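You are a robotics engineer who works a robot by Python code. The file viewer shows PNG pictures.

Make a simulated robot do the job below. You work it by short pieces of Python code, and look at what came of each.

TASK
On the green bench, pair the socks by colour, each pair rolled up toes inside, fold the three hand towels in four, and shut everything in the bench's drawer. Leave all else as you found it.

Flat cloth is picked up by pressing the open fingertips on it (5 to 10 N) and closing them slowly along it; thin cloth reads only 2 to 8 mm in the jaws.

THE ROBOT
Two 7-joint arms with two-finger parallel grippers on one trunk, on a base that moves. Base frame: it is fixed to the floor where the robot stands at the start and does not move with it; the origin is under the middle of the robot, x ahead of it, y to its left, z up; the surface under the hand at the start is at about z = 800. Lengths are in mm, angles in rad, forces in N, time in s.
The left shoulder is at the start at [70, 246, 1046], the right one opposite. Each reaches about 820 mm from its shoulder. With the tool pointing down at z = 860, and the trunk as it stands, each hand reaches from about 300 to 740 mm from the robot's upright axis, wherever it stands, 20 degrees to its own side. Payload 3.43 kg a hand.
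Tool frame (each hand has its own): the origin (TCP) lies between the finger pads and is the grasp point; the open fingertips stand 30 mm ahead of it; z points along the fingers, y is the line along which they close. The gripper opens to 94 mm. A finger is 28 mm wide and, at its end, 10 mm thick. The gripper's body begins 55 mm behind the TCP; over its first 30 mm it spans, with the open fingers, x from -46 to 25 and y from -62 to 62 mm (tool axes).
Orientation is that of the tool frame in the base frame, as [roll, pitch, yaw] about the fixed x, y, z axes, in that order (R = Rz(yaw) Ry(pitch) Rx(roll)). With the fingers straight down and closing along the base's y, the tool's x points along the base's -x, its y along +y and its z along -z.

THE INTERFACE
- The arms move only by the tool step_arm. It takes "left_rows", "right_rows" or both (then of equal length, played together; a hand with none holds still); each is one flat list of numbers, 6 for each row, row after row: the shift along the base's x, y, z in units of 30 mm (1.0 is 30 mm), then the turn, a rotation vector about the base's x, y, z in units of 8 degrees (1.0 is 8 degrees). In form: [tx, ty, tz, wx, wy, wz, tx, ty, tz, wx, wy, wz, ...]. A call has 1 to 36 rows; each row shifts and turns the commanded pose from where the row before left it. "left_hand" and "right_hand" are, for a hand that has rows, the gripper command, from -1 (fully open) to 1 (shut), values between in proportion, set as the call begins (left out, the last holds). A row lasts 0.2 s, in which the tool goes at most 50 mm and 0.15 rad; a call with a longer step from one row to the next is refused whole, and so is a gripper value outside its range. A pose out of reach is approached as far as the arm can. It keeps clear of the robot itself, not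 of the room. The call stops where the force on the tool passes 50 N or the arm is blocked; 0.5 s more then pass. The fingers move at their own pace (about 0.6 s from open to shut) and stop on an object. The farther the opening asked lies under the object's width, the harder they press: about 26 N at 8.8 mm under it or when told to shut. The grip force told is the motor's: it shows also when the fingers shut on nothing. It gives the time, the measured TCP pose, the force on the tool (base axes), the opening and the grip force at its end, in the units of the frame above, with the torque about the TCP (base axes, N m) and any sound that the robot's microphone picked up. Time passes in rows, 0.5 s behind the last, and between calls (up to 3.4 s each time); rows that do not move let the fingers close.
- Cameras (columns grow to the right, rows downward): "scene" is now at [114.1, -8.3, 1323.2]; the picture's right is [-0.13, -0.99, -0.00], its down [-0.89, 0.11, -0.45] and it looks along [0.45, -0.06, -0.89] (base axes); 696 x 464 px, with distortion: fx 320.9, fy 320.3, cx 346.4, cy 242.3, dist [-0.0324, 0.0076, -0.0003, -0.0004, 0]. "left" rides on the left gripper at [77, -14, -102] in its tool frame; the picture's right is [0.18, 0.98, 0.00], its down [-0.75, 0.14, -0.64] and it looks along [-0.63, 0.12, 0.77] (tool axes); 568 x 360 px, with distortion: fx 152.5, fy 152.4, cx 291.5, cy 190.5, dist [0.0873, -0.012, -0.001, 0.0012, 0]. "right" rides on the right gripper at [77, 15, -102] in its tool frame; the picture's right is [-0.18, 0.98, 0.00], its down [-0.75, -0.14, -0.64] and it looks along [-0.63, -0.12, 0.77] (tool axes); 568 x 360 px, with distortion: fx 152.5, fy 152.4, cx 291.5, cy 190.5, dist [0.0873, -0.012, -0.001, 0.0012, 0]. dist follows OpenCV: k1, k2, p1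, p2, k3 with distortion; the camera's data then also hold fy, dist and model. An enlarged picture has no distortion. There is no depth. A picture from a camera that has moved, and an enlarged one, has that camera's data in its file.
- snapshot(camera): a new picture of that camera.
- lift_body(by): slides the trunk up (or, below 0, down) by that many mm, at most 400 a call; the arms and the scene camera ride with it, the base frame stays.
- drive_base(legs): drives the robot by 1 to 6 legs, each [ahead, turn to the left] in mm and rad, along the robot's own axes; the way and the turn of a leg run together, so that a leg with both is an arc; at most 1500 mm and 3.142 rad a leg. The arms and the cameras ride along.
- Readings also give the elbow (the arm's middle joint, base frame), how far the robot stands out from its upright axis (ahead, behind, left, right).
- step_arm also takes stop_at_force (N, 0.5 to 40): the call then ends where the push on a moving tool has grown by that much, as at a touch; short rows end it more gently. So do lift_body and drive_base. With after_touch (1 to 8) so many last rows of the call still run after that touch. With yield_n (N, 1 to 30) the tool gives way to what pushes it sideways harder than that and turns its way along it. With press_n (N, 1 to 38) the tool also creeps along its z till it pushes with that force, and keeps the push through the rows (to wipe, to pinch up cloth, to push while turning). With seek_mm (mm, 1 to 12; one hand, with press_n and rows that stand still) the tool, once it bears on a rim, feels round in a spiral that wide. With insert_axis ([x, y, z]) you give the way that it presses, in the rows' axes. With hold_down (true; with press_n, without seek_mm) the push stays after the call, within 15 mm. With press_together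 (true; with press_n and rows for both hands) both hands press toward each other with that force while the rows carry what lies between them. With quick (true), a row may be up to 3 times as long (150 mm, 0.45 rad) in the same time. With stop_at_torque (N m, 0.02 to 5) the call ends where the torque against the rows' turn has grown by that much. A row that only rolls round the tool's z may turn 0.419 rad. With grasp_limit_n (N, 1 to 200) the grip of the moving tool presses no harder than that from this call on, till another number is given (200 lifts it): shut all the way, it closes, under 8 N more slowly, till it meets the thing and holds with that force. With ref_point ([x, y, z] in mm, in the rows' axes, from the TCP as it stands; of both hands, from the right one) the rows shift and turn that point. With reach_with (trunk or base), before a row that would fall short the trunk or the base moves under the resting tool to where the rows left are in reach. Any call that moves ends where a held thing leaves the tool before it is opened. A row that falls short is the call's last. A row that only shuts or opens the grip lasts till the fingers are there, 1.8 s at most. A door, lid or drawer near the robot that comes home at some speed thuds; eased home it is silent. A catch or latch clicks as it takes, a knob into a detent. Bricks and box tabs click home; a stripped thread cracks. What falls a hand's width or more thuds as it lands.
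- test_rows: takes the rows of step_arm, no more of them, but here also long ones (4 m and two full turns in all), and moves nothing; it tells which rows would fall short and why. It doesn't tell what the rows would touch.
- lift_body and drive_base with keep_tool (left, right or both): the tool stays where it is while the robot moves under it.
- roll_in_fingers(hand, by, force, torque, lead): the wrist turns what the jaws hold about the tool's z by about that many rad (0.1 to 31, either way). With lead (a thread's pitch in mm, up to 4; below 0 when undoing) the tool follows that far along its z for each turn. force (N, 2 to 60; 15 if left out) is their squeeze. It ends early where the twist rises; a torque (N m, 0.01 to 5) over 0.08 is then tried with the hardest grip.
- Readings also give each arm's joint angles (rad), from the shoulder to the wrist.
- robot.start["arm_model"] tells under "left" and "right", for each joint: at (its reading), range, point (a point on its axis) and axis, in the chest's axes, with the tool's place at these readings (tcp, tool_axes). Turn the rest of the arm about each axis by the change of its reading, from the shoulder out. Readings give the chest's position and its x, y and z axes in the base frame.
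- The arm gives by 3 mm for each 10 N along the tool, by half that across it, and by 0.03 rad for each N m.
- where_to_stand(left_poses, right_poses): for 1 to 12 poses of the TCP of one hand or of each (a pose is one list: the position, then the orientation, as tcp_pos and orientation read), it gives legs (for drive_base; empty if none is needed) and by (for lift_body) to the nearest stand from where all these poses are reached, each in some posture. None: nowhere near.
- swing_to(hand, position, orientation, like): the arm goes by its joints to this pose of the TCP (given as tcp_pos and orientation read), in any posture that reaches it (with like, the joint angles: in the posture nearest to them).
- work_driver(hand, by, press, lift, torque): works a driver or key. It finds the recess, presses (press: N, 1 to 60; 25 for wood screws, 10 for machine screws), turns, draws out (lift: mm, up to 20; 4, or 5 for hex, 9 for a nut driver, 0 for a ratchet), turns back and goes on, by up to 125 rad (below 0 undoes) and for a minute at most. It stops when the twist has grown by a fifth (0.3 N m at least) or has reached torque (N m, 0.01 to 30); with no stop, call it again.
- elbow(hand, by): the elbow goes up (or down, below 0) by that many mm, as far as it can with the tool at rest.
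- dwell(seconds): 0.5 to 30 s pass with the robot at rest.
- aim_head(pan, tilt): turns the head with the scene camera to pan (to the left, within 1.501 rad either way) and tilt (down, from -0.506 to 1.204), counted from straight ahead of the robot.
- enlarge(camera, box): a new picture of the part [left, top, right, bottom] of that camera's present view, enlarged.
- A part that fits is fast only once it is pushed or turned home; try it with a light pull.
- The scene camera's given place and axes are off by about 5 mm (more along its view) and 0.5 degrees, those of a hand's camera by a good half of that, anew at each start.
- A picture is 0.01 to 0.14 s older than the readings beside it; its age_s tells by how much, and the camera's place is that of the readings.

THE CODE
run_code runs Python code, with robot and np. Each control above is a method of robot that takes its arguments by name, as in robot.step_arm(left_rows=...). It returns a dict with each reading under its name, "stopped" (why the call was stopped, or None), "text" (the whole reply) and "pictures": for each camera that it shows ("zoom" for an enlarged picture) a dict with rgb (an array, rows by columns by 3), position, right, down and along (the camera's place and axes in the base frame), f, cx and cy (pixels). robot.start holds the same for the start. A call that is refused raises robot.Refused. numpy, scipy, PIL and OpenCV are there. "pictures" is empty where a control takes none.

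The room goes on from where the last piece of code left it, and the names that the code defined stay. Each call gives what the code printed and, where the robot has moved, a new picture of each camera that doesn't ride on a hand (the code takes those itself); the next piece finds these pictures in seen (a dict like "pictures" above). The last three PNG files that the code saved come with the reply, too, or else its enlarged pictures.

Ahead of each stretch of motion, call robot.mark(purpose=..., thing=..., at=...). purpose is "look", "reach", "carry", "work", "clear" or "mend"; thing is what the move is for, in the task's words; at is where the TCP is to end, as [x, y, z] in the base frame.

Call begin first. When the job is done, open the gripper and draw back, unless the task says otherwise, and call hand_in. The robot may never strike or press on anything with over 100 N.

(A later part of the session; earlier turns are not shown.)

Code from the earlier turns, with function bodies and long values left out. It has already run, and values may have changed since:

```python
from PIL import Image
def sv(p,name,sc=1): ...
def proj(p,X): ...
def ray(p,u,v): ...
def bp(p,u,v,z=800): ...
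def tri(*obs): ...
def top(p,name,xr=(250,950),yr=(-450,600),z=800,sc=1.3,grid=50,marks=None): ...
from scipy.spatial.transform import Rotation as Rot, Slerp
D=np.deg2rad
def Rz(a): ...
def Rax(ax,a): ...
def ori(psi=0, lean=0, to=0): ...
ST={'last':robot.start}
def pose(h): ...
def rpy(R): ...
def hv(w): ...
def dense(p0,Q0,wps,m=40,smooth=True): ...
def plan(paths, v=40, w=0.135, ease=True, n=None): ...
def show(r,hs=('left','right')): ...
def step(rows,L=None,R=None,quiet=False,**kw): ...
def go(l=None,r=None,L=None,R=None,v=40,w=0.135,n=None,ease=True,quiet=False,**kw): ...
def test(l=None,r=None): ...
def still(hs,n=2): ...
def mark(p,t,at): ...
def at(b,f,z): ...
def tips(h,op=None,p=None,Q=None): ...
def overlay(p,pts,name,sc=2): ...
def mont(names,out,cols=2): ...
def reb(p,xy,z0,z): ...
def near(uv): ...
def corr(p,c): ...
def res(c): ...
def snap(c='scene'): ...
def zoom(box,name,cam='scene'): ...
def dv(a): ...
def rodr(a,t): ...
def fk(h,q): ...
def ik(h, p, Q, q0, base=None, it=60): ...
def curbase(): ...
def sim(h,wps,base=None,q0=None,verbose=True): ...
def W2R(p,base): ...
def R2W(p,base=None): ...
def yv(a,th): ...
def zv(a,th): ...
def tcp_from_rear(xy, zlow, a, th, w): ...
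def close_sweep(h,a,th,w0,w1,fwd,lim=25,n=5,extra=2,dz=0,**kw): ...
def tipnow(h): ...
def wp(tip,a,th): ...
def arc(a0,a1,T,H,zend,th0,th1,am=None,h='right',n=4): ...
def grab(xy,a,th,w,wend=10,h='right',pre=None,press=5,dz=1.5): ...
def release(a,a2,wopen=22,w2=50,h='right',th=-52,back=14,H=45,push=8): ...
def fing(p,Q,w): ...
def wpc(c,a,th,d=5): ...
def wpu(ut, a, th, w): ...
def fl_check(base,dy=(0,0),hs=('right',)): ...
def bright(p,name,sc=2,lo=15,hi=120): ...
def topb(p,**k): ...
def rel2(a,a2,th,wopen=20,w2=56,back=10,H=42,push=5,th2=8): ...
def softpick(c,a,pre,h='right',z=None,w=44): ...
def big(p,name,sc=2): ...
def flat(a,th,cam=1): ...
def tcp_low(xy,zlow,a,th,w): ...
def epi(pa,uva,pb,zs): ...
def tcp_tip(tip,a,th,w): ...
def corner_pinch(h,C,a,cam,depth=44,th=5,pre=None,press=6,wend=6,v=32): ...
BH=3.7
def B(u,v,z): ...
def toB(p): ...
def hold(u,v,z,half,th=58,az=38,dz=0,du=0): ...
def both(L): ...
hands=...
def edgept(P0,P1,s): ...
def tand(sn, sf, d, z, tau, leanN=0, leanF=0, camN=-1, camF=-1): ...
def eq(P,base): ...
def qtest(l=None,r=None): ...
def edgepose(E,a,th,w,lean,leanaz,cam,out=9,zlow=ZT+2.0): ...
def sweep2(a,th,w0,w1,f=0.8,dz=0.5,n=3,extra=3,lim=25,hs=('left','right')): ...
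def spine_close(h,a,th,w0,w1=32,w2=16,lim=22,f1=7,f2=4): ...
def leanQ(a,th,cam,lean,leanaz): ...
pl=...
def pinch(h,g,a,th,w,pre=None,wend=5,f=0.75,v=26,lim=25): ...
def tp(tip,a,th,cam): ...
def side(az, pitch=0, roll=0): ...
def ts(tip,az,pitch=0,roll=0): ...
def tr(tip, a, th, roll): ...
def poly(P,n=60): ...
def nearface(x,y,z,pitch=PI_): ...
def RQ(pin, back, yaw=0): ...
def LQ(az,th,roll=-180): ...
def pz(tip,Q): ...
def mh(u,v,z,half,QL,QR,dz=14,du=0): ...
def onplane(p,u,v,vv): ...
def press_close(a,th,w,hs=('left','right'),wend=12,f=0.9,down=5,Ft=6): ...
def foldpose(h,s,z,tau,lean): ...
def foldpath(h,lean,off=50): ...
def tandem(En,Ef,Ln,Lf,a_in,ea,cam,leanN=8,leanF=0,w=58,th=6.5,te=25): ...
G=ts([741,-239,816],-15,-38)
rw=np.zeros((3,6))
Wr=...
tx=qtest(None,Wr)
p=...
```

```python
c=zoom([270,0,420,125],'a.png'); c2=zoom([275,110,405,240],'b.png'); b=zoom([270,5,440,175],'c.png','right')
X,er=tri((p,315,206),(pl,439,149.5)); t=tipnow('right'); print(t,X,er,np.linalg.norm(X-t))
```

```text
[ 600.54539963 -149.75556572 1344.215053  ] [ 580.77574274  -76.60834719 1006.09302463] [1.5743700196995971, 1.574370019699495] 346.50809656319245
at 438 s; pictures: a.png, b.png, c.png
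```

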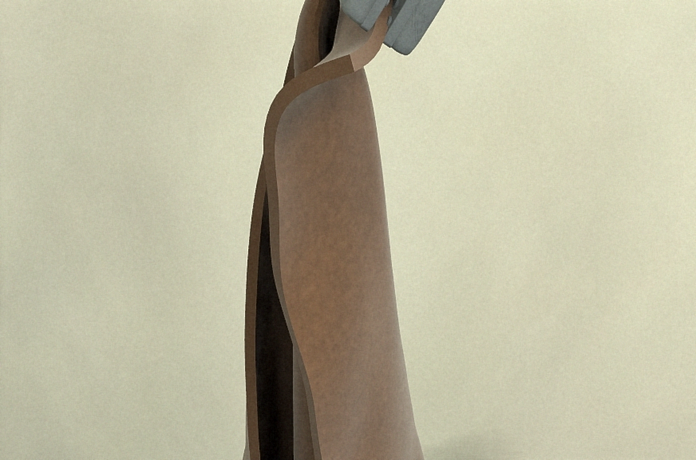

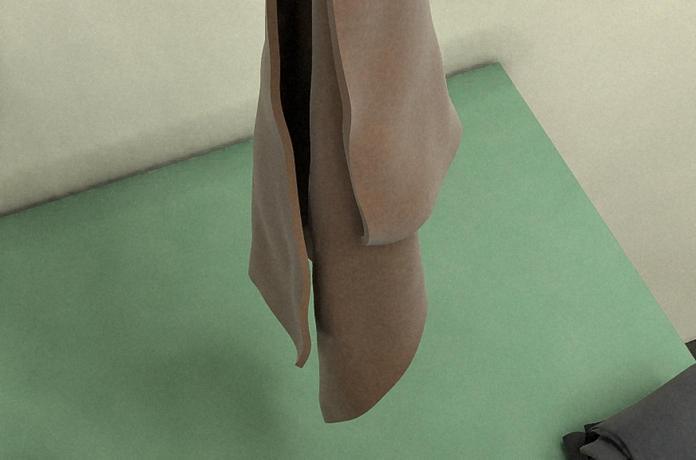

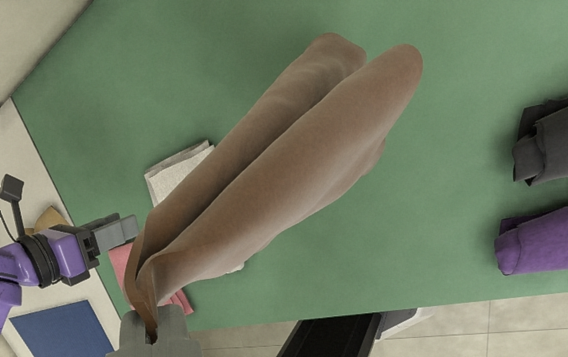

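```python
pl=snap('left'); a=zoom([380,0,568,200],'a.png','left')
for uv in [(385,140),(380,160)]:
    X,er=tri((c2,366,240),(b,*uv)); print(X.round(),er,np.linalg.norm(X-t))
d=ray(c2,366,240)
for k in (480,510,540,570,600):
    X=c2['position']+d*k; print(X.round(),np.linalg.norm(X-t).round(),proj(b,X).round(),proj(pl,X).round())
X,er=tri((c2,300,366),(pl,439,149.5)); print('left corner',X.round(),er)
X,er=tri((c2,249,275),(pl,492,18)); print('left fold',X.round(),er,np.linalg.norm(X-t))
X,er=tri((c2,327,421),(pl,410,130)); print('low',X.round(),er,np.linalg.norm(X-t))
X,er=tri((c2,461,130),(b,410,47)); print('right bulge',X.round(),er,np.linalg.norm(X-t))
```

```text
[ 611. -171. 1016.] [20.682713236233145, 20.682713236233155] 329.4587062893635
[ 600. -168. 1031.] [21.983114820701626, 21.983114820701665] 313.9901289096069
[ 521. -116. 1148.] 214.0 [267. 300.] [578. 261.]
[ 539. -123. 1125.] 229.0 [279. 271.] [567. 230.]
[ 557. -129. 1102.] 247.0 [292. 241.] [556. 202.]
[ 574. -135. 1078.] 268.0 [304. 211.] [546. 175.]
[ 592. -142. 1055.] 290.0 [317. 182.] [537. 150.]
left corner [569. -96. 994.] [2.359590030860106, 2.359590030860022]
left fold [689. -98. 945.] [13.544696648420185, 13.544696648420052] 412.28272508981564
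low [ 570. -111.  928.] [5.008629895225175, 5.008629895225323] 419.5743662211394
right bulge [ 657. -215. 1048.] [6.411217735161167, 6.411217735161017] 308.6377217596048
at 438 s; pictures: a.png
```

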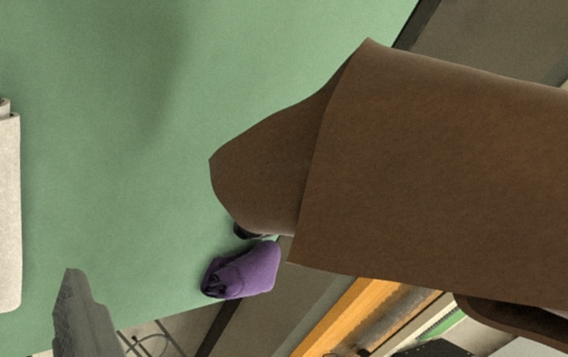

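```python
c2=zoom([275,110,405,240],'b.png'); a=zoom([380,0,568,200],'a.png','left'); b=zoom([270,5,440,175],'c.png','right')
```

```text
at 438 s; pictures: b.png, a.png, c.png
```

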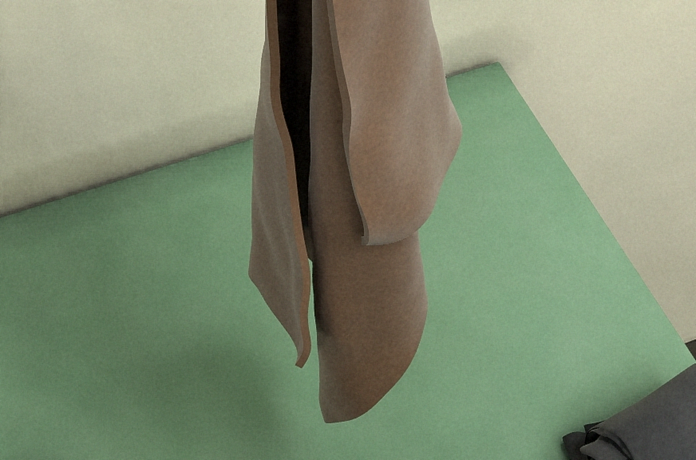

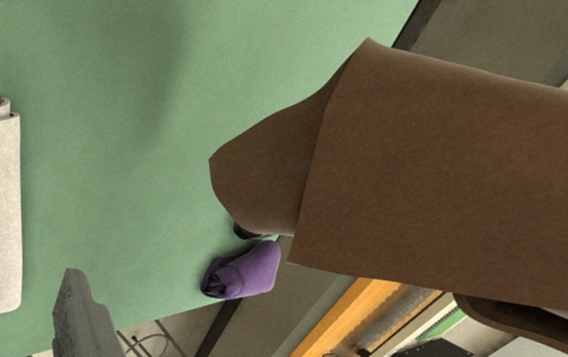

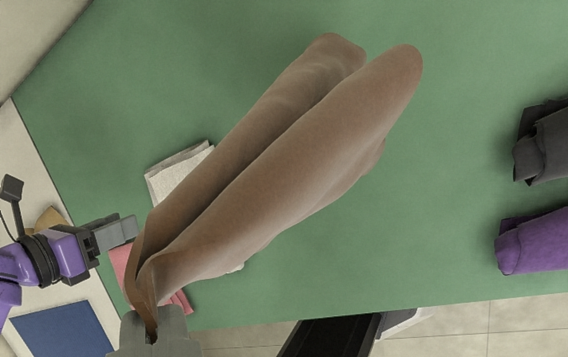

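```python
for nm,ob in {'D':[(c2,300,366),(a,288,263)],'B':[(c2,365,240),(a,454,296)],'fold':[(c2,249,275),(a,367,38)],'low':[(c2,327,421),(a,240,226)]}.items():
    X,er=tri(*ob); print(nm,X.round(),np.round(er,1),np.linalg.norm(X-t).round())
ha=poly([(454,296),(460,310),(480,321),(520,335),(568,350)],200)
for uv in [(362,225),(355,190),(347,150),(344,100),(333,40)]:
    best=min((tri((c2,*uv),(a,*q)) for q in ha),key=lambda x:x[1][0]); print('hem1',best[0].round(),np.round(best[1],1))
for uv in [(385,245),(415,232),(435,195),(461,130)]:
    hb=poly([(250,256),(300,222),(345,192),(375,160),(385,135),(410,100),(423,65),(410,46)],300)
    best=min((tri((c2,*uv),(b,*q)) for q in hb),key=lambda x:x[1][0]); print('hem2',best[0].round(),np.round(best[1],1),np.linalg.norm(best[0]-t).round())
d=zoom([510,125,568,195],'a.png','left'); e_=zoom([320,135,385,195],'b.png')
```

```text
D [569. -96. 991.] [0.7 0.7] 358.0
B [ 580. -137. 1069.] [0.7 0.7] 276.0
fold [690. -99. 943.] [13.5 13.5] 414.0
low [ 570. -111.  926.] [3.7 3.7] 422.0
hem1 [ 575. -133. 1090.] [0. 0.]
hem1 [ 578. -131. 1112.] [0. 0.]
hem1 [ 585. -129. 1122.] [6.7 6.7]
hem1 [ 593. -131. 1131.] [17.7 17.7]
hem1 [ 602. -128. 1141.] [30.4 30.4]
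hem2 [ 571. -144. 1075.] [0.1 0.1] 271.0
hem2 [ 578. -163. 1069.] [0. 0.] 277.0
hem2 [ 588. -177. 1081.] [0. 0.] 265.0
hem2 [ 606. -197. 1101.] [0. 0.] 247.0
at 438 s; pictures: a.png, b.png
```

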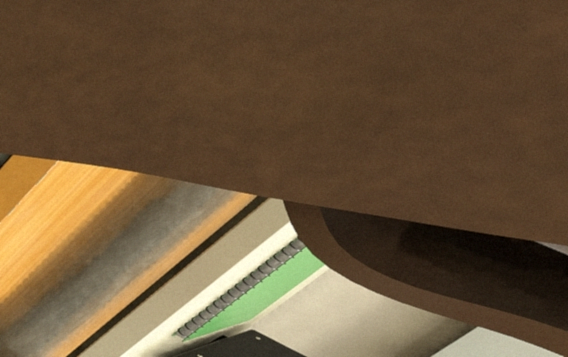

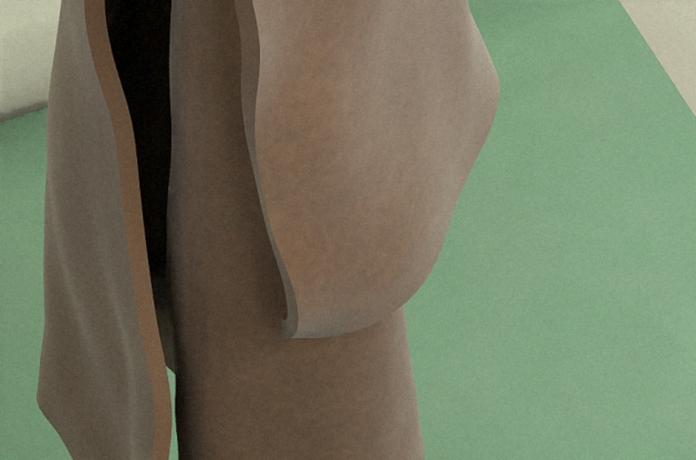

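```python
AZ=-56;PI_=20
G0=ts(np.array([578,-131,1120])-52*side(AZ,PI_)[:,2],AZ,PI_,180)
Wl=[(np.array([590,110,1045.]),leanQ(-90,42,-1,0,0)),ts([565,-10,1068],-72,-20,125),(G0[0]-25*G0[1][:,2]+[0,0,-5],side(AZ-4,PI_-12,165)),G0]
print([round(np.degrees(Rot.from_matrix(b_[1]@a_[1].T).magnitude())) for a_,b_ in zip([pose('left')]+Wl,Wl)])
tx=qtest(Wl+[ts([592,-150,1125],AZ,PI_,180),ts([585,-148,1085],AZ,PI_,180)]); print(tx)
o=sim('left',Wl)
```

```text
[24, 55, 51, 19]
every row is in reach
   l [ 590.  110. 1045.] err 0 0.00 [ 1.1   1.36  1.86  2.16 -0.99 -1.03 -2.05] elbow [ 388.  503. 1223.]
   l [ 556.   17. 1078.] err 0 0.00 [ 0.93  1.32  1.81  2.4  -2.13 -0.25 -0.66] elbow [ 389.  498. 1201.]
   l [ 522.  -48. 1078.] err 0 0.00 [-0.2   0.59  2.54  2.33 -2.83 -0.09 -0.18] elbow [ 254.  399. 1007.]
   l [ 535.  -67. 1092.] err 0 0.00 [-0.17  0.43  2.49  2.19 -2.83  0.16 -0.17] elbow [248. 357. 986.]
at 438 s; pictures: scene
```

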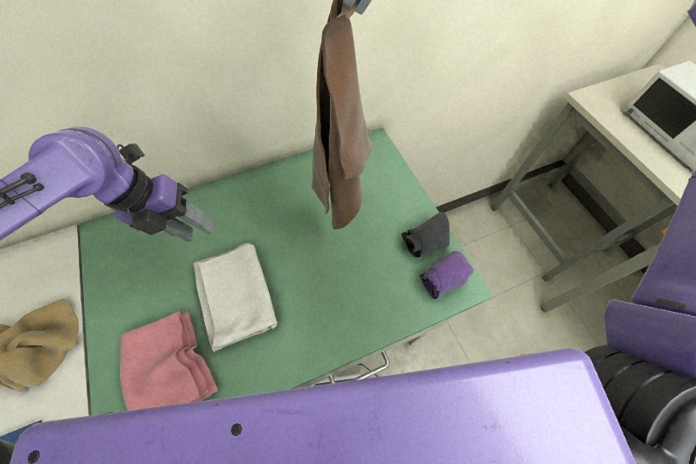

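```python
AZ=-86;PI_=20
t=tipnow('right'); rot=lambda X:t+Rz(-30)@(np.array(X,float)-t)
H1=rot([578,-131,1120]); print(H1,rot([580,-137,1069]),rot([575,-103,1090]))
G0=ts(H1-62*side(AZ,PI_)[:,2],AZ,PI_,180)
Wl=[(np.array([592,110,1045.]),leanQ(-95,42,-1,0,0)),ts([590,10,1068],-90,-20,125),(G0[0]-20*G0[1][:,2]+[0,0,-3],side(AZ,PI_-12,165)),G0]
Wr=[tp(t,78-30*f,34,1) for f in (0.2,0.6,0.9,1)]
tx=qtest(Wl,Wr); print(tx)
if tx.startswith('every'):
    mark('reach','brown towel',H1)
    r=go(l=Wl,r=Wr,L=30,v=32,w=0.14)
    pl=snap('left'); big(pl,'a.png',2); c2=zoom([275,90,405,240],'b.png')
```

```text
[ 590.39829367 -122.24006953 1120.        ] [ 589.13034448 -128.43622195 1069.        ] [ 601.80021746  -96.49135822 1090.        ]
every row is in reach
t=442.3 stop=None
 l p=[584.6, -35.7, 1088.4] o=[-0.005, 1.222, -1.503] F=[3.2, -0.7, -5.9] op=30.1 g=0.0 q=[0.469, 0.857, 2.159, 1.904, 0.312, -0.705, -2.183]
 r p=[589.0, -162.9, 1369.8] o=[-2.546, -0.002, -0.728] F=[-2.8, -6.7, -5.1] op=2.9 g=26.4 q=[2.217, 0.764, 1.56, 1.684, -0.539, -1.599, -1.131]
  > left joints allow a turn about the tool's z of: [1.222, -5.585] | right joints allow a turn about the tool's z of: [4.712, -2.443]
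at 444 s; pictures: scene, a.png, b.png
```

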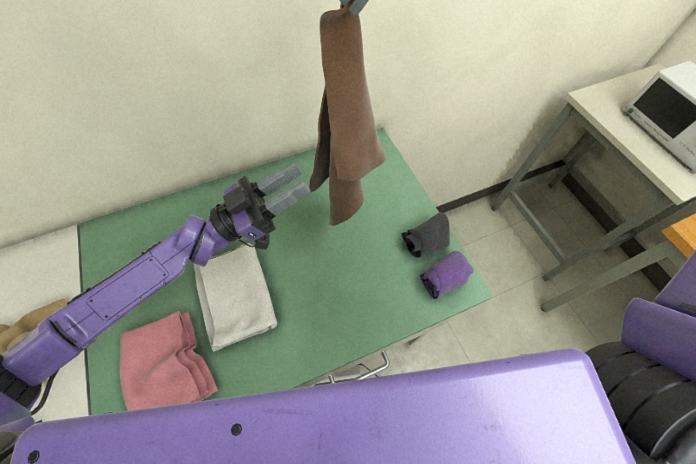

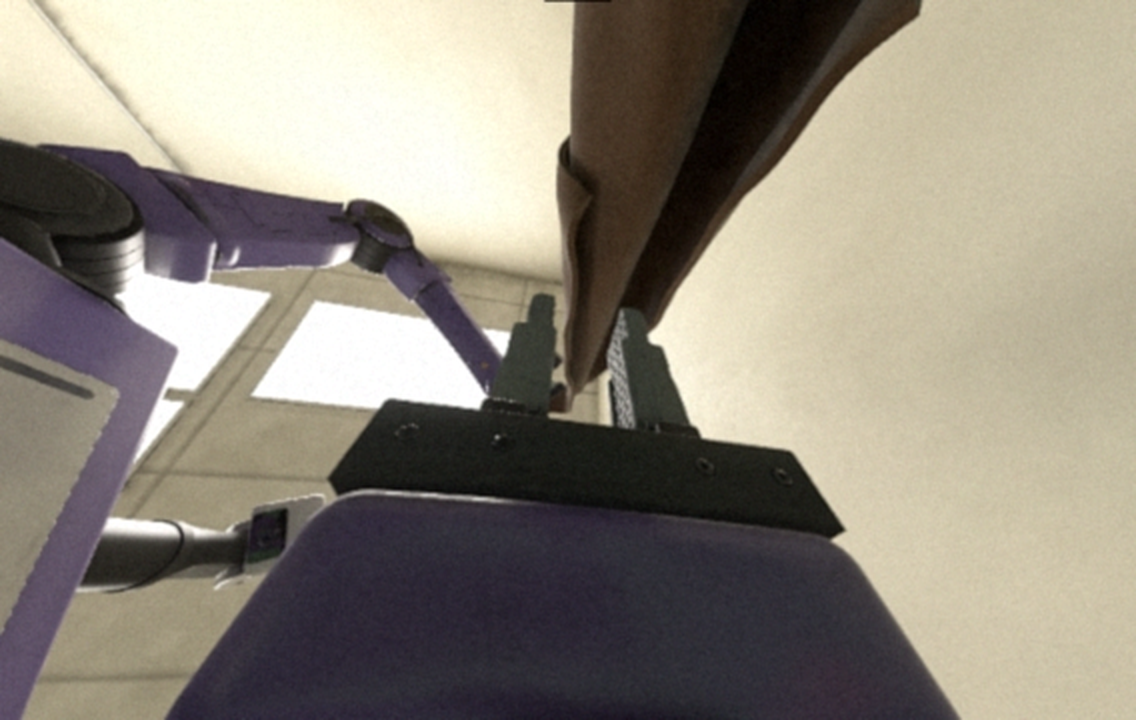

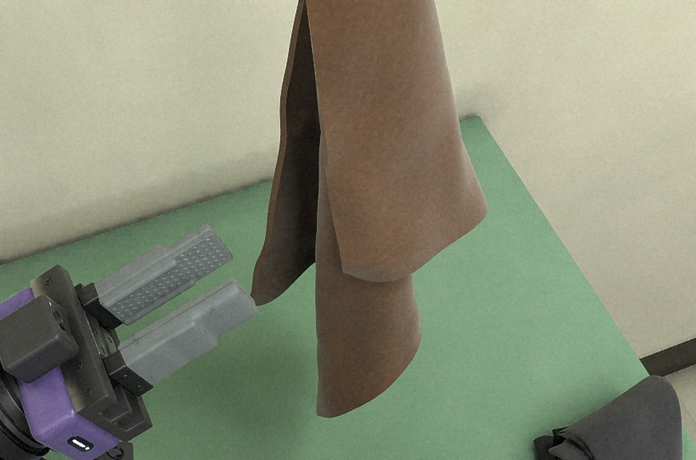

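```python
c2=zoom([300,90,400,200],'b.png'); a=zoom([245,50,345,165],None,'left')
def gam(p,name,g=0.5,sc=2):
    im=np.asarray(p['rgb']).astype(float); im=255*np.clip(im/140,0,1)**g*1.0
    Image.fromarray(im.astype(np.uint8)).resize((int(im.shape[1]*sc),int(im.shape[0]*sc)),Image.LANCZOS).save(name)
gam(a,'a.png',0.7)
```

```text
at 445 s; pictures: b.png, a.png
```

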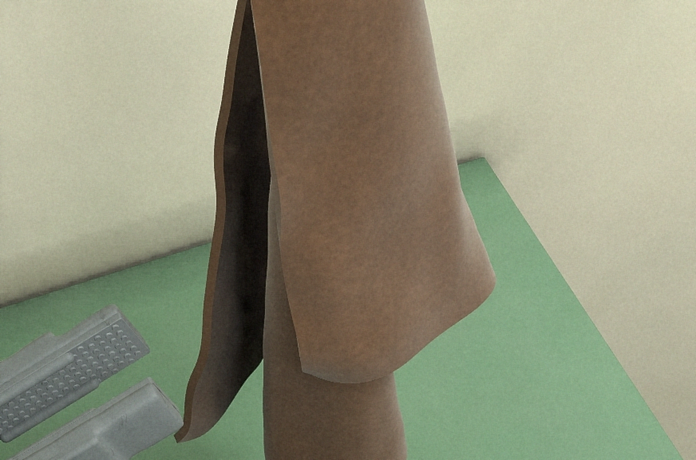

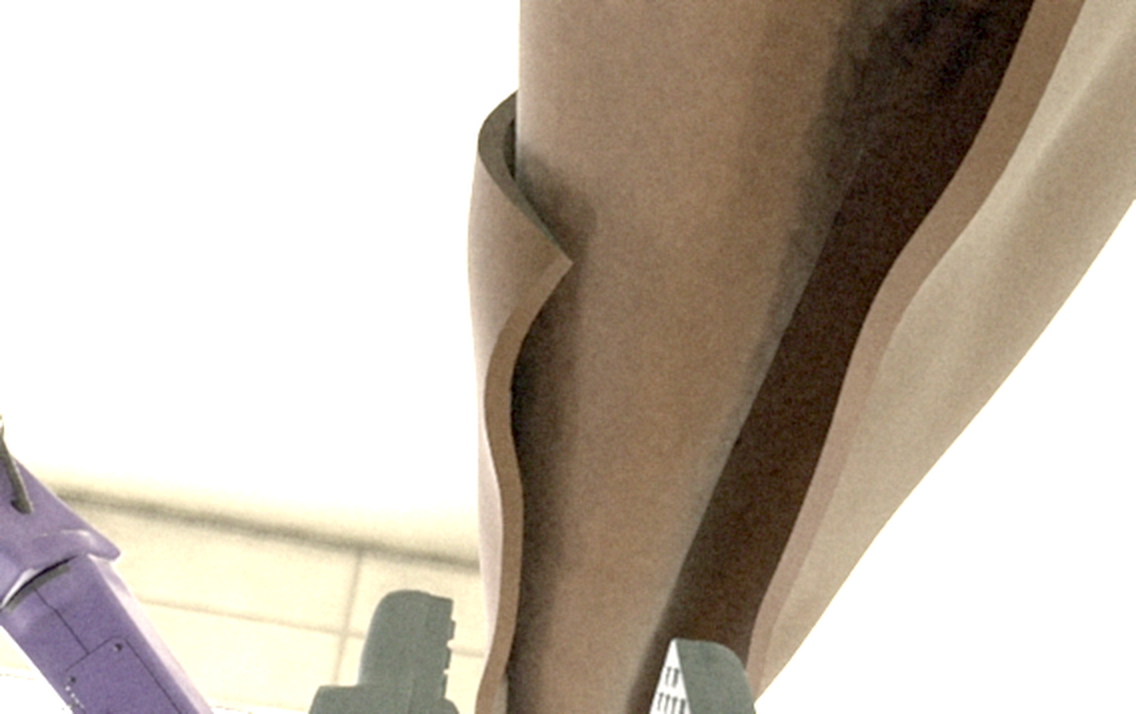

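```python
c3=zoom([285,0,395,200],'b.png'); a3=zoom([255,120,345,215],None,'left'); gam(a3,'a.png',0.7)
print('B',tri((c2,304,372),(a,285,131.5)))
h1=poly([(285,131.5),(262,157),(250,180),(249,205),(255,245),(256,285),(251,325),(243,356)],300)
for uv in [(298,340),(290,290),(283,250),(278,205),(271,170),(264,120),(257,50)]:
    best=min((tri((c2,*uv),(a,*q)) for q in h1),key=lambda x:x[1][0]); print('hem1',best[0].round(),np.round(best[1],1))
h2=poly([(525,0),(505,50),(480,100),(447,145),(428,190),(415,235),(395,280),(381,320),(378,350)],300)
for uv in [(196,380),(207,320),(216,250),(219,170),(228,90),(241,10)]:
    best=min((tri((c2,*uv),(a,*q)) for q in h2),key=lambda x:x[1][0]); print('hemD',best[0].round(),np.round(best[1],1))
for uv in [(264,440),(264,330),(268,230),(272,180)]:
    d=ray(c2,*uv); print('bulge left sil',[(c2['position']+d*(x-c2['position'][0])/d[0]).round() for x in (600,612)])
for uv in [(259,20),(259,80)]:
    d=ray(a,*uv); print('bulge near sil',[(a['position']+d*(y-a['position'][1])/d[1]).round() for y in (-140,-155)])
for uv in [(420,95),(370,215),(335,300)]:
    d=ray(a,*uv); print('bulge far sil',[(a['position']+d*(y-a['position'][1])/d[1]).round() for y in (-125,-140)])
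```

```text
B (array([ 585.16514567, -127.9517013 , 1066.31610667]), [1.2298561848745955, 1.2298561848744969])
hem1 [ 579. -124. 1094.] [0. 0.]
hem1 [ 585. -123. 1119.] [0. 0.]
hem1 [ 586. -121. 1140.] [0. 0.]
hem1 [ 585. -120. 1164.] [0. 0.]
hem1 [ 589. -122. 1174.] [4.1 4.1]
hem1 [ 593. -126. 1186.] [10. 10.]
hem1 [ 599. -133. 1204.] [17.4 17.4]
hemD [ 622.  -88. 1031.] [0. 0.]
hemD [ 625.  -97. 1066.] [0. 0.]
hemD [ 631. -106. 1100.] [0. 0.]
hemD [ 640. -112. 1135.] [0.1 0.1]
hemD [ 651. -123. 1160.] [2.8 2.8]
hemD [ 662. -138. 1181.] [7. 7.]
bulge left sil [array([ 600., -113., 1002.]), array([ 612., -116.,  985.])]
bulge left sil [array([ 600., -116., 1080.]), array([ 612., -119., 1066.])]
bulge left sil [array([ 600., -120., 1137.]), array([ 612., -123., 1125.])]
bulge left sil [array([ 600., -122., 1162.]), array([ 612., -126., 1150.])]
bulge near sil [array([ 575., -140., 1045.]), array([ 576., -155., 1051.])]
bulge near sil [array([ 577., -140., 1060.]), array([ 578., -155., 1067.])]
bulge far sil [array([ 622., -125., 1049.]), array([ 627., -140., 1056.])]
bulge far sil [array([ 621., -125., 1089.]), array([ 626., -140., 1099.])]
bulge far sil [array([ 620., -125., 1130.]), array([ 625., -140., 1144.])]
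at 445 s; pictures: b.png, a.png
```

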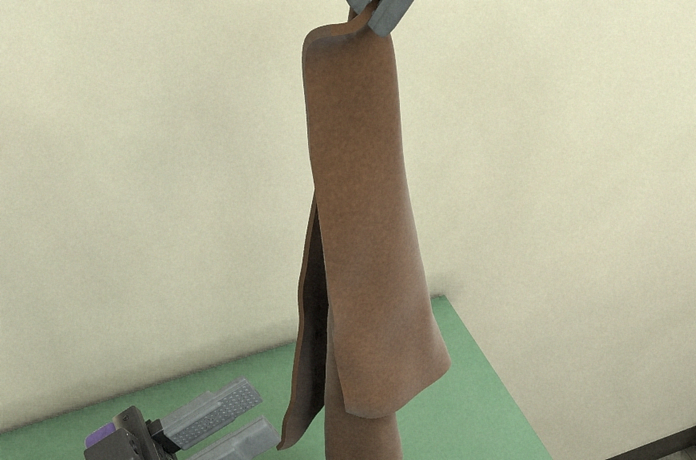

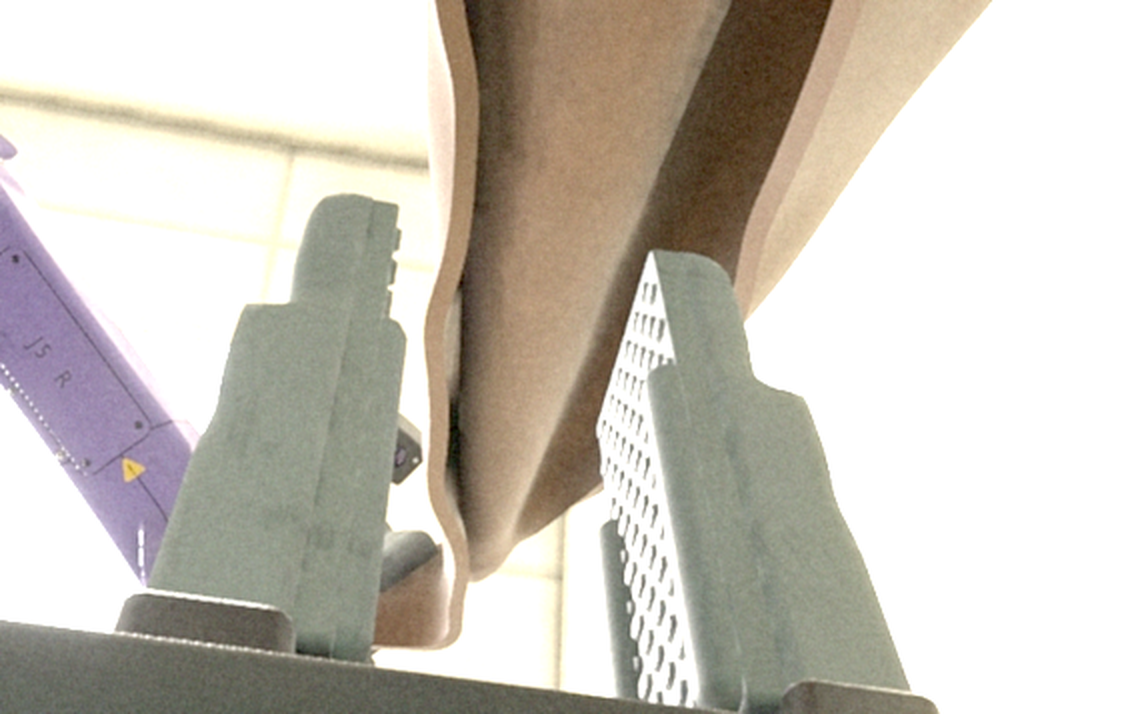

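```python
h1=poly([(222,0),(231,40),(231,100),(228,135),(217,165),(217,200),(219,240),(228,268),(231,285),(228,320)],400)
for uv in [(331,340),(327,300),(324,260),(319,220),(315,185),(310,150),(307,110),(304,60)]:
    best=min((tri((c3,*uv),(a3,*q)) for q in h1),key=lambda x:x[1][0]); print('hem1',best[0].round(),np.round(best[1],1))
for uv in [(232,150),(230,200),(231,250)]:
    d=ray(a3,*uv); print('bulge near sil',[(a3['position']+d*(y-a3['position'][1])/d[1]).round() for y in (-140,-150)])
for uv in [(335,70),(305,150),(275,225)]:
    d=ray(a3,*uv); print('bulge far sil',[(a3['position']+d*(y-a3['position'][1])/d[1]).round() for y in (-135,-145)])
```

```text
hem1 [ 587. -118. 1146.] [0. 0.]
hem1 [ 587. -117. 1182.] [0. 0.]
hem1 [ 591. -117. 1210.] [0. 0.]
hem1 [ 597. -117. 1234.] [0.1 0.1]
hem1 [ 602. -117. 1253.] [0. 0.]
hem1 [ 605. -116. 1272.] [0. 0.]
hem1 [ 607. -116. 1293.] [0. 0.]
hem1 [ 610. -118. 1315.] [1.2 1.2]
bulge near sil [array([ 593., -140., 1179.]), array([ 594., -150., 1190.])]
bulge near sil [array([ 597., -140., 1216.]), array([ 599., -150., 1230.])]
bulge near sil [array([ 604., -140., 1264.]), array([ 607., -150., 1281.])]
bulge far sil [array([ 623., -135., 1123.]), array([ 626., -145., 1132.])]
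bulge far sil [array([ 623., -135., 1168.]), array([ 626., -145., 1179.])]
bulge far sil [array([ 622., -135., 1227.]), array([ 626., -145., 1242.])]
at 445 s; pictures: none, as the robot has not moved
```

```python
AZ=-113;PI_=20;WW=30
nn=dv(AZ+90); dd=side(AZ,PI_)[:,2]
def farface(P,az=AZ): return ts(np.array(P,float)-dv(az+90)*WW/2,az,PI_,180)
E2=np.array([590,-117,1203.])+7*nn+17*dv(AZ); E1=E2-34*dd
Wl=[farface(E1-30*dd+[-6,0,-35],AZ+10),farface(E1)]
W2=[farface(E2),farface([577,-137,1150]),farface([566,-141,1088])]
tx=qtest(Wl+W2); print(tx,E1,E2)
if tx.startswith('every'):
    r=go(l=Wl,v=28,w=0.12)
    a=zoom([235,90,355,205],None,'left'); gam(a,'a.png',0.7); c3=zoom([265,0,395,200],'b.png')
```

```text
every row is in reach [ 602.28478817 -105.97398539 1191.37131513] [ 589.80110479 -135.38370041 1203.        ]
t=447.0 stop=None
 l p=[598.4, -74.1, 1181.1] o=[-0.003, 1.222, -1.969] F=[3.4, -0.9, -7.2] op=30.1 g=0.0 q=[0.965, 0.705, 1.957, 1.646, 0.286, -1.114, -1.531]
  > left joints allow a turn about the tool's z of: [1.92, -4.887]
at 447 s; pictures: scene, a.png, b.png
```

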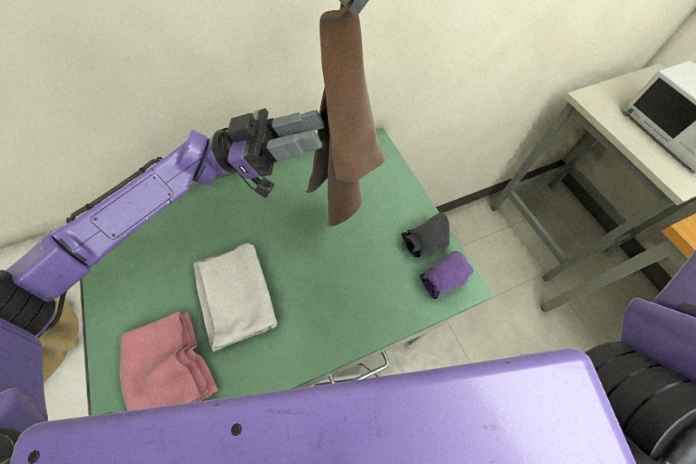

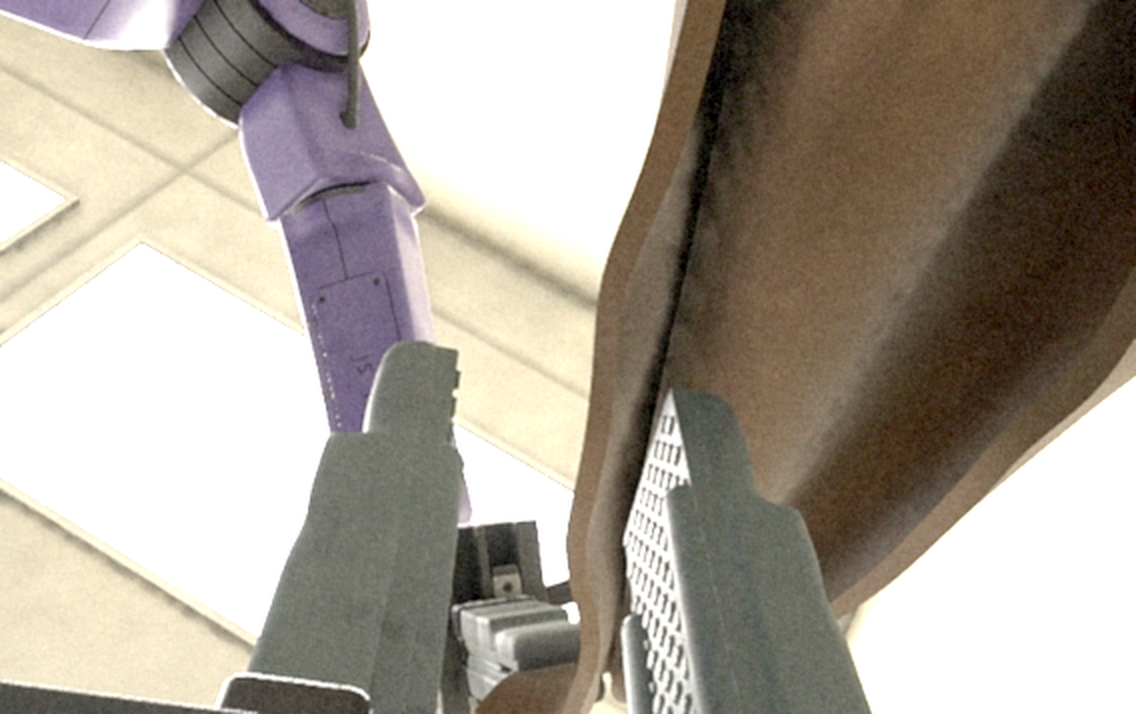

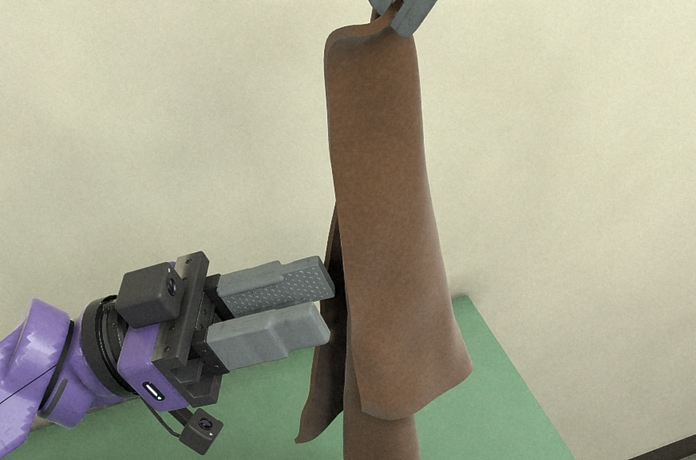

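```python
W2=[farface(E2-13*dd-2.5*nn),farface(E2-6*nn),farface([573,-137,1160]),farface([566,-142,1110])]
mark('reach','brown towel',farface([566,-141,1085])[0])
r=go(l=W2,v=15)
a=zoom([225,60,365,205],None,'left'); gam(a,'a.png',0.7); c3=zoom([265,80,395,240],'b.png')
```

```text
t=449.7 stop=None
 l p=[563.7, -110.9, 1100.4] o=[-0.004, 1.222, -1.977] F=[3.0, -1.3, -7.0] op=30.1 g=0.0 q=[0.831, 0.583, 1.902, 1.566, 0.23, -1.119, -1.684]
  > left joints allow a turn about the tool's z of: [1.745, -5.061]
at 451 s; pictures: scene, a.png, b.png
```

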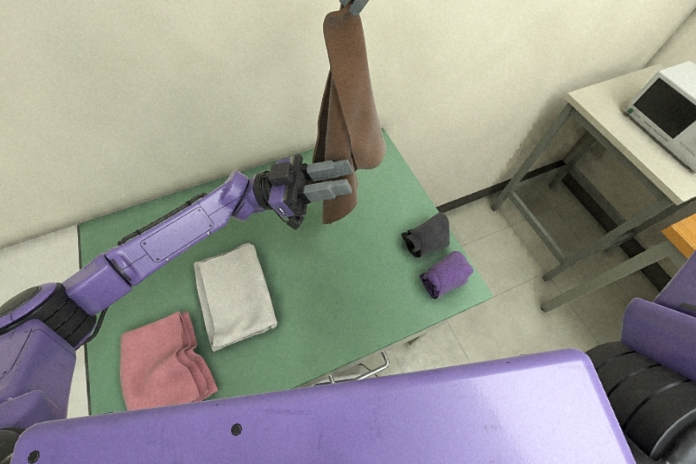

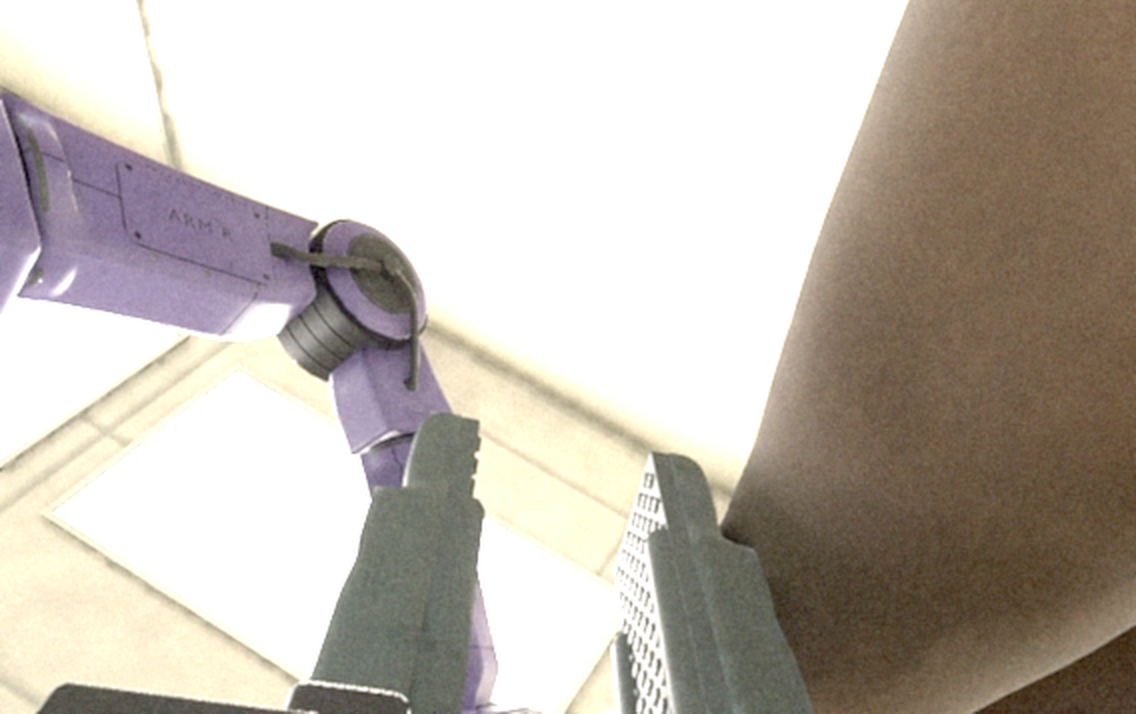

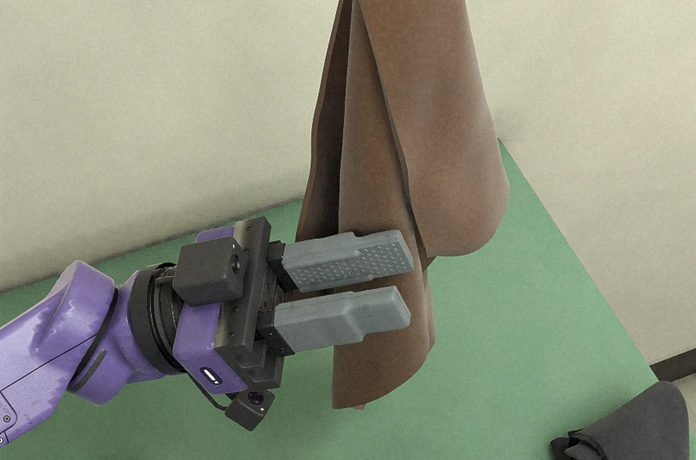

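```python
p0,Q0=pose('left')
Wl=[(p0+[-14,10,0],Q0),ts([545,-75,1105],-100,14,180)]
mark('mend','brown towel',Wl[-1][0])
r=go(l=Wl,v=22)
r=robot.dwell(seconds=1.0); ST['last']=r
a=zoom([215,20,425,205],None,'left'); gam(a,'a.png',0.7); c3=zoom([275,60,415,240],'b.png'); b=zoom([270,5,440,175],'c.png','right')
```

```text
t=453.1 stop=None
 l p=[550.4, -46.2, 1097.4] o=[0.005, 1.332, -1.742] F=[3.0, -0.9, -6.4] op=30.1 g=0.0 q=[0.702, 0.909, 1.967, 1.922, 0.185, -0.808, -1.885]
  > left joints allow a turn about the tool's z of: [1.571, -5.411]
at 456 s; pictures: scene, a.png, b.png, c.png
```

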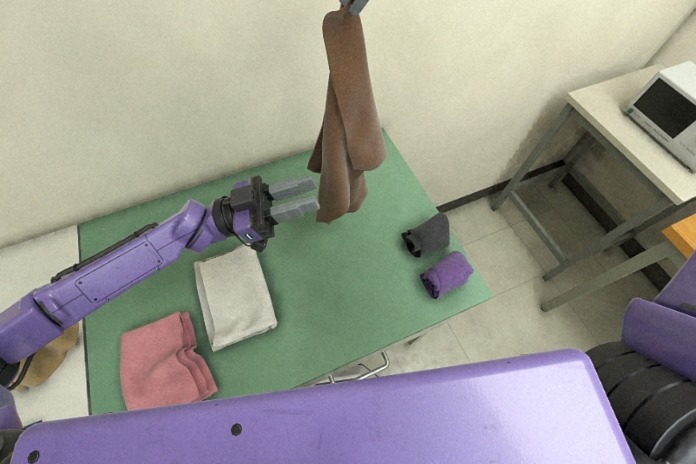

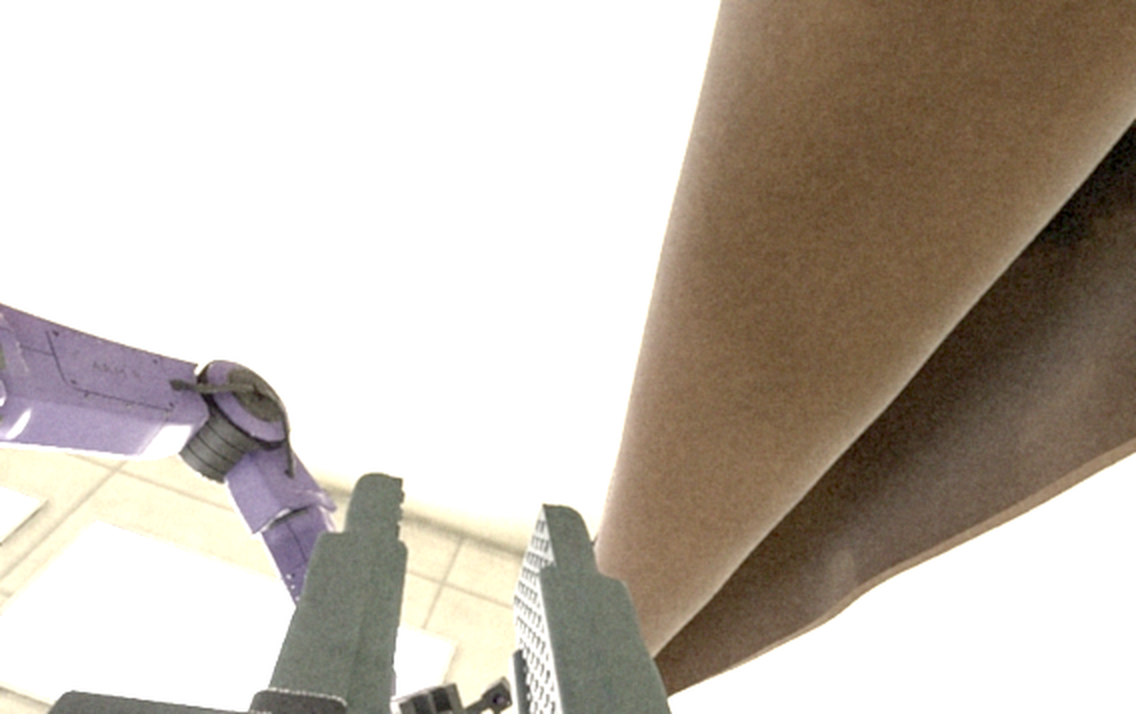

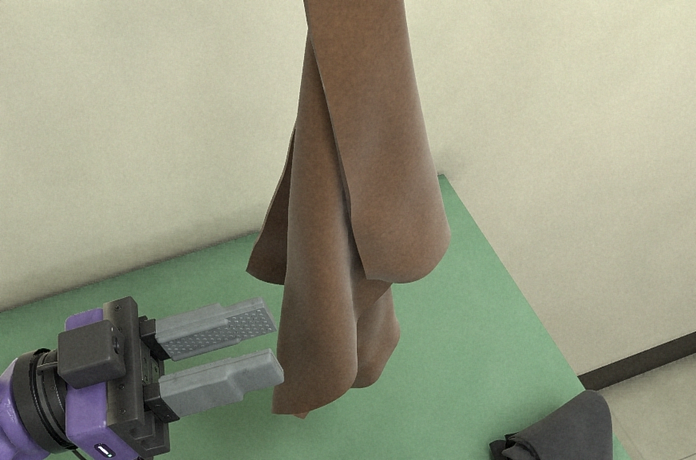

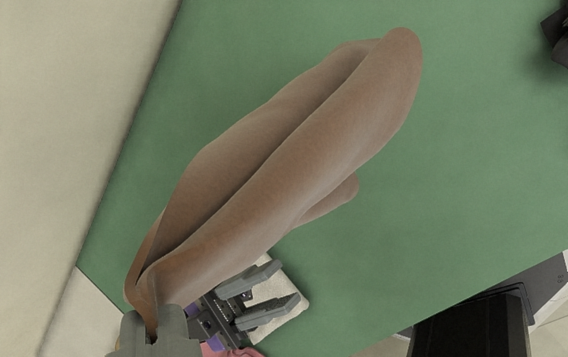

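```python
pl=snap('left'); gam(pl,'a.png',0.8); c3=zoom([285,110,375,215],'b.png')
```

```text
at 456 s; pictures: a.png, b.png
```

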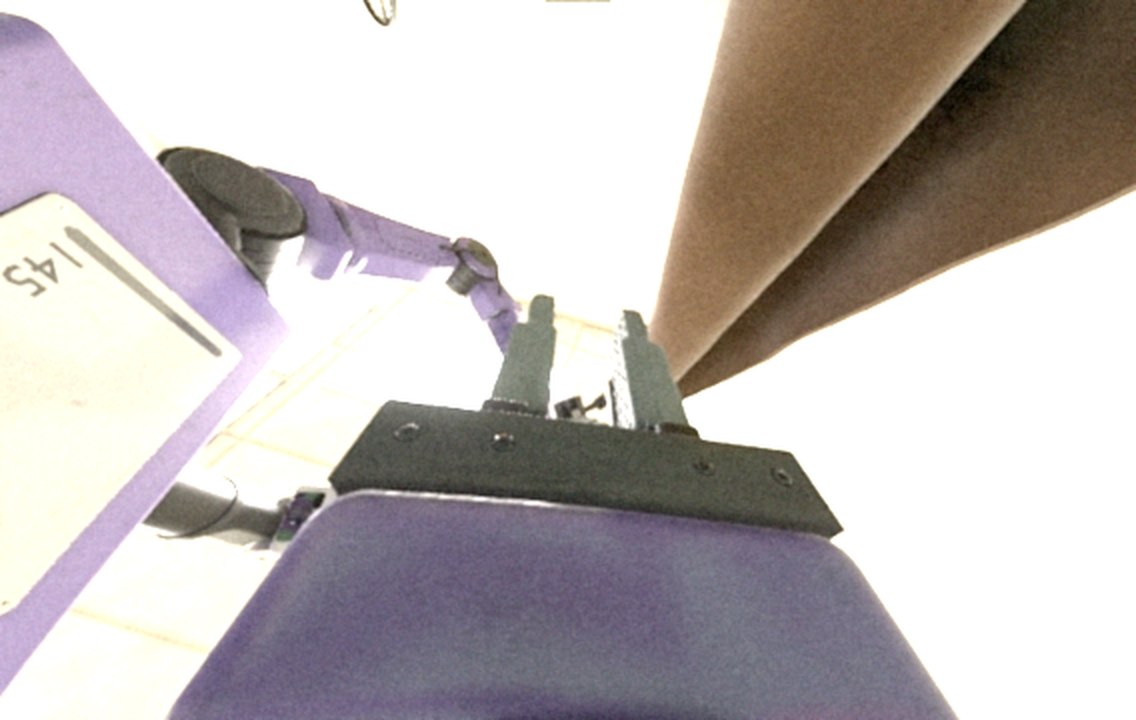

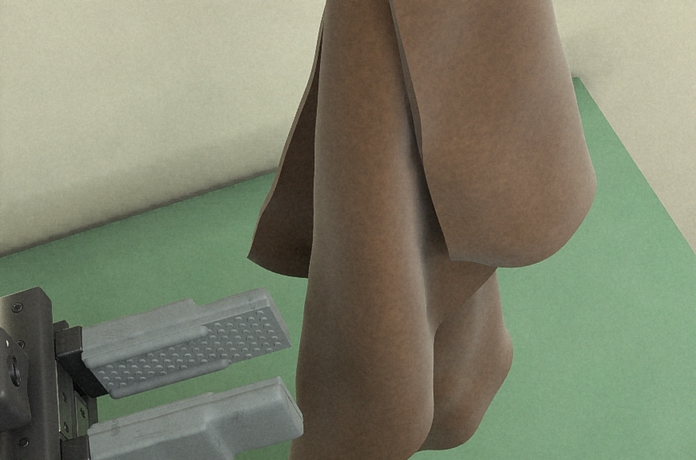

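```python
t=tipnow('right')
hl=poly([(340,197),(385,179),(400,168),(450,146),(480,131),(530,113),(568,93)],300)
for uv in [(318,45),(300,105),(280,165),(260,215)]:
    best=min((tri((c3,*uv),(pl,*q)) for q in hl),key=lambda x:x[1][0]); print('hemD',best[0].round(),np.round(best[1],1),np.linalg.norm(best[0]-t).round())
d=ray(c3,248,258)
for k in np.arange(640,740,15):
    X=c3['position']+d*k; print(X.round(),np.linalg.norm(X-t).round(),proj(pl,X).round())
```

```text
hemD [ 665. -127. 1131.] [0. 0.] 225.0
hemD [ 660. -116. 1108.] [0. 0.] 247.0
hemD [ 665. -107. 1072.] [0. 0.] 284.0
hemD [ 678.  -98. 1030.] [0. 0.] 328.0
[ 650.  -84. 1037.] 318.0 [475. 125.]
[ 659.  -86. 1026.] 331.0 [516. 108.]
[ 669.  -88. 1015.] 343.0 [565.  88.]
[ 679.  -89. 1003.] 356.0 [621.  66.]
[688. -91. 992.] 369.0 [670.  45.]
[698. -93. 980.] 382.0 [667.  45.]
[707. -94. 969.] 395.0 [437. 133.]
at 456 s; pictures: none, as the robot has not moved
```

```python
def LQ2(pin,back,yaw=0):
    return Rz(yaw)@Rax(np.cross([0,0,-1.],dv(BH+180)),back)@side(BH-90,-(90-pin),180)
def RQ2(az,th,lean=0): return leanQ(BH+az,th,1,lean,BH)
def lh(u,z,QL,QR,vl=0,vr=-375,dz=0,du=0): return pz(B(u-du/2,vl,z-dz/2),QL),pz(B(u+du/2,vr,z+dz/2),QR)
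b0=curbase()
for fw,cz in [(0,1256),(0,1170),(50,1256),(50,1170),(70,1170)]:
  base=(b0[0]+fw*np.cos(D(b0[2])),b0[1]+fw*np.sin(D(b0[2])),b0[2],cz)
  for az in (110,95):
    P=[(ts([640,-50,1020],-80,20,180),tp([600,-150,1344],85,34,1)),(ts([660,-10,1100],-85,-15,180),tp([660,-260,1240],100,34,1)),
       lh(730,1130,LQ2(38,5),RQ2(az,32,5)),lh(620,1020,LQ2(35,15),RQ2(az+5,34)),lh(600,950,LQ2(33,18),RQ2(az+5,34)),lh(660,880,LQ2(25,18),RQ2(az,32,4)),lh(725,818,LQ2(20,15),RQ2(az,30,8))]
    tx=qtest([eq(x[0],base) for x in P],[eq(x[1],base) for x in P])
    print(fw,cz,az,' | '.join(l[:135] for l in tx.split('\n')))
```

```text
0 1256 110 right hand would fall short: row 3, 4, 6, 7 (row 3: the arm is stretched; short by 67.0 mm and 0.122 rad; no clear posture reaches the 
0 1256 95 right hand would fall short: row 3, 7 (row 3: the arm is stretched; short by 30.0 mm and 0.017 rad; the last pose is in reach with the 
0 1170 110 right hand would fall short: row 3, 4, 7 (row 3: joint 6 at its end (1 is at the shoulder); short by 111.0 mm and 0.192 rad; no clear p
0 1170 95 right hand would fall short: row 3, 4, 7 (row 3: the arm is stretched; short by 86.0 mm and 0.052 rad; the last pose is in reach with t
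50 1256 110 right hand would fall short: row 7 (row 7: joint 3, 7 at its end (1 is at the shoulder); short by 53.0 mm and 0.052 rad; the last pose 
50 1256 95 right hand would fall short: row 7 (row 7: joint 7 at its end (1 is at the shoulder); short by 17.0 mm and 0.017 rad; another posture o
50 1170 110 right hand would fall short: row 3, 7 (row 3: the arm is stretched; short by 11.0 mm and 0.017 rad; another posture of the arm reaches 
50 1170 95 every row is in reach
70 1170 110 every row is in reach
70 1170 95 every row is in reach
at 456 s; pictures: scene
```

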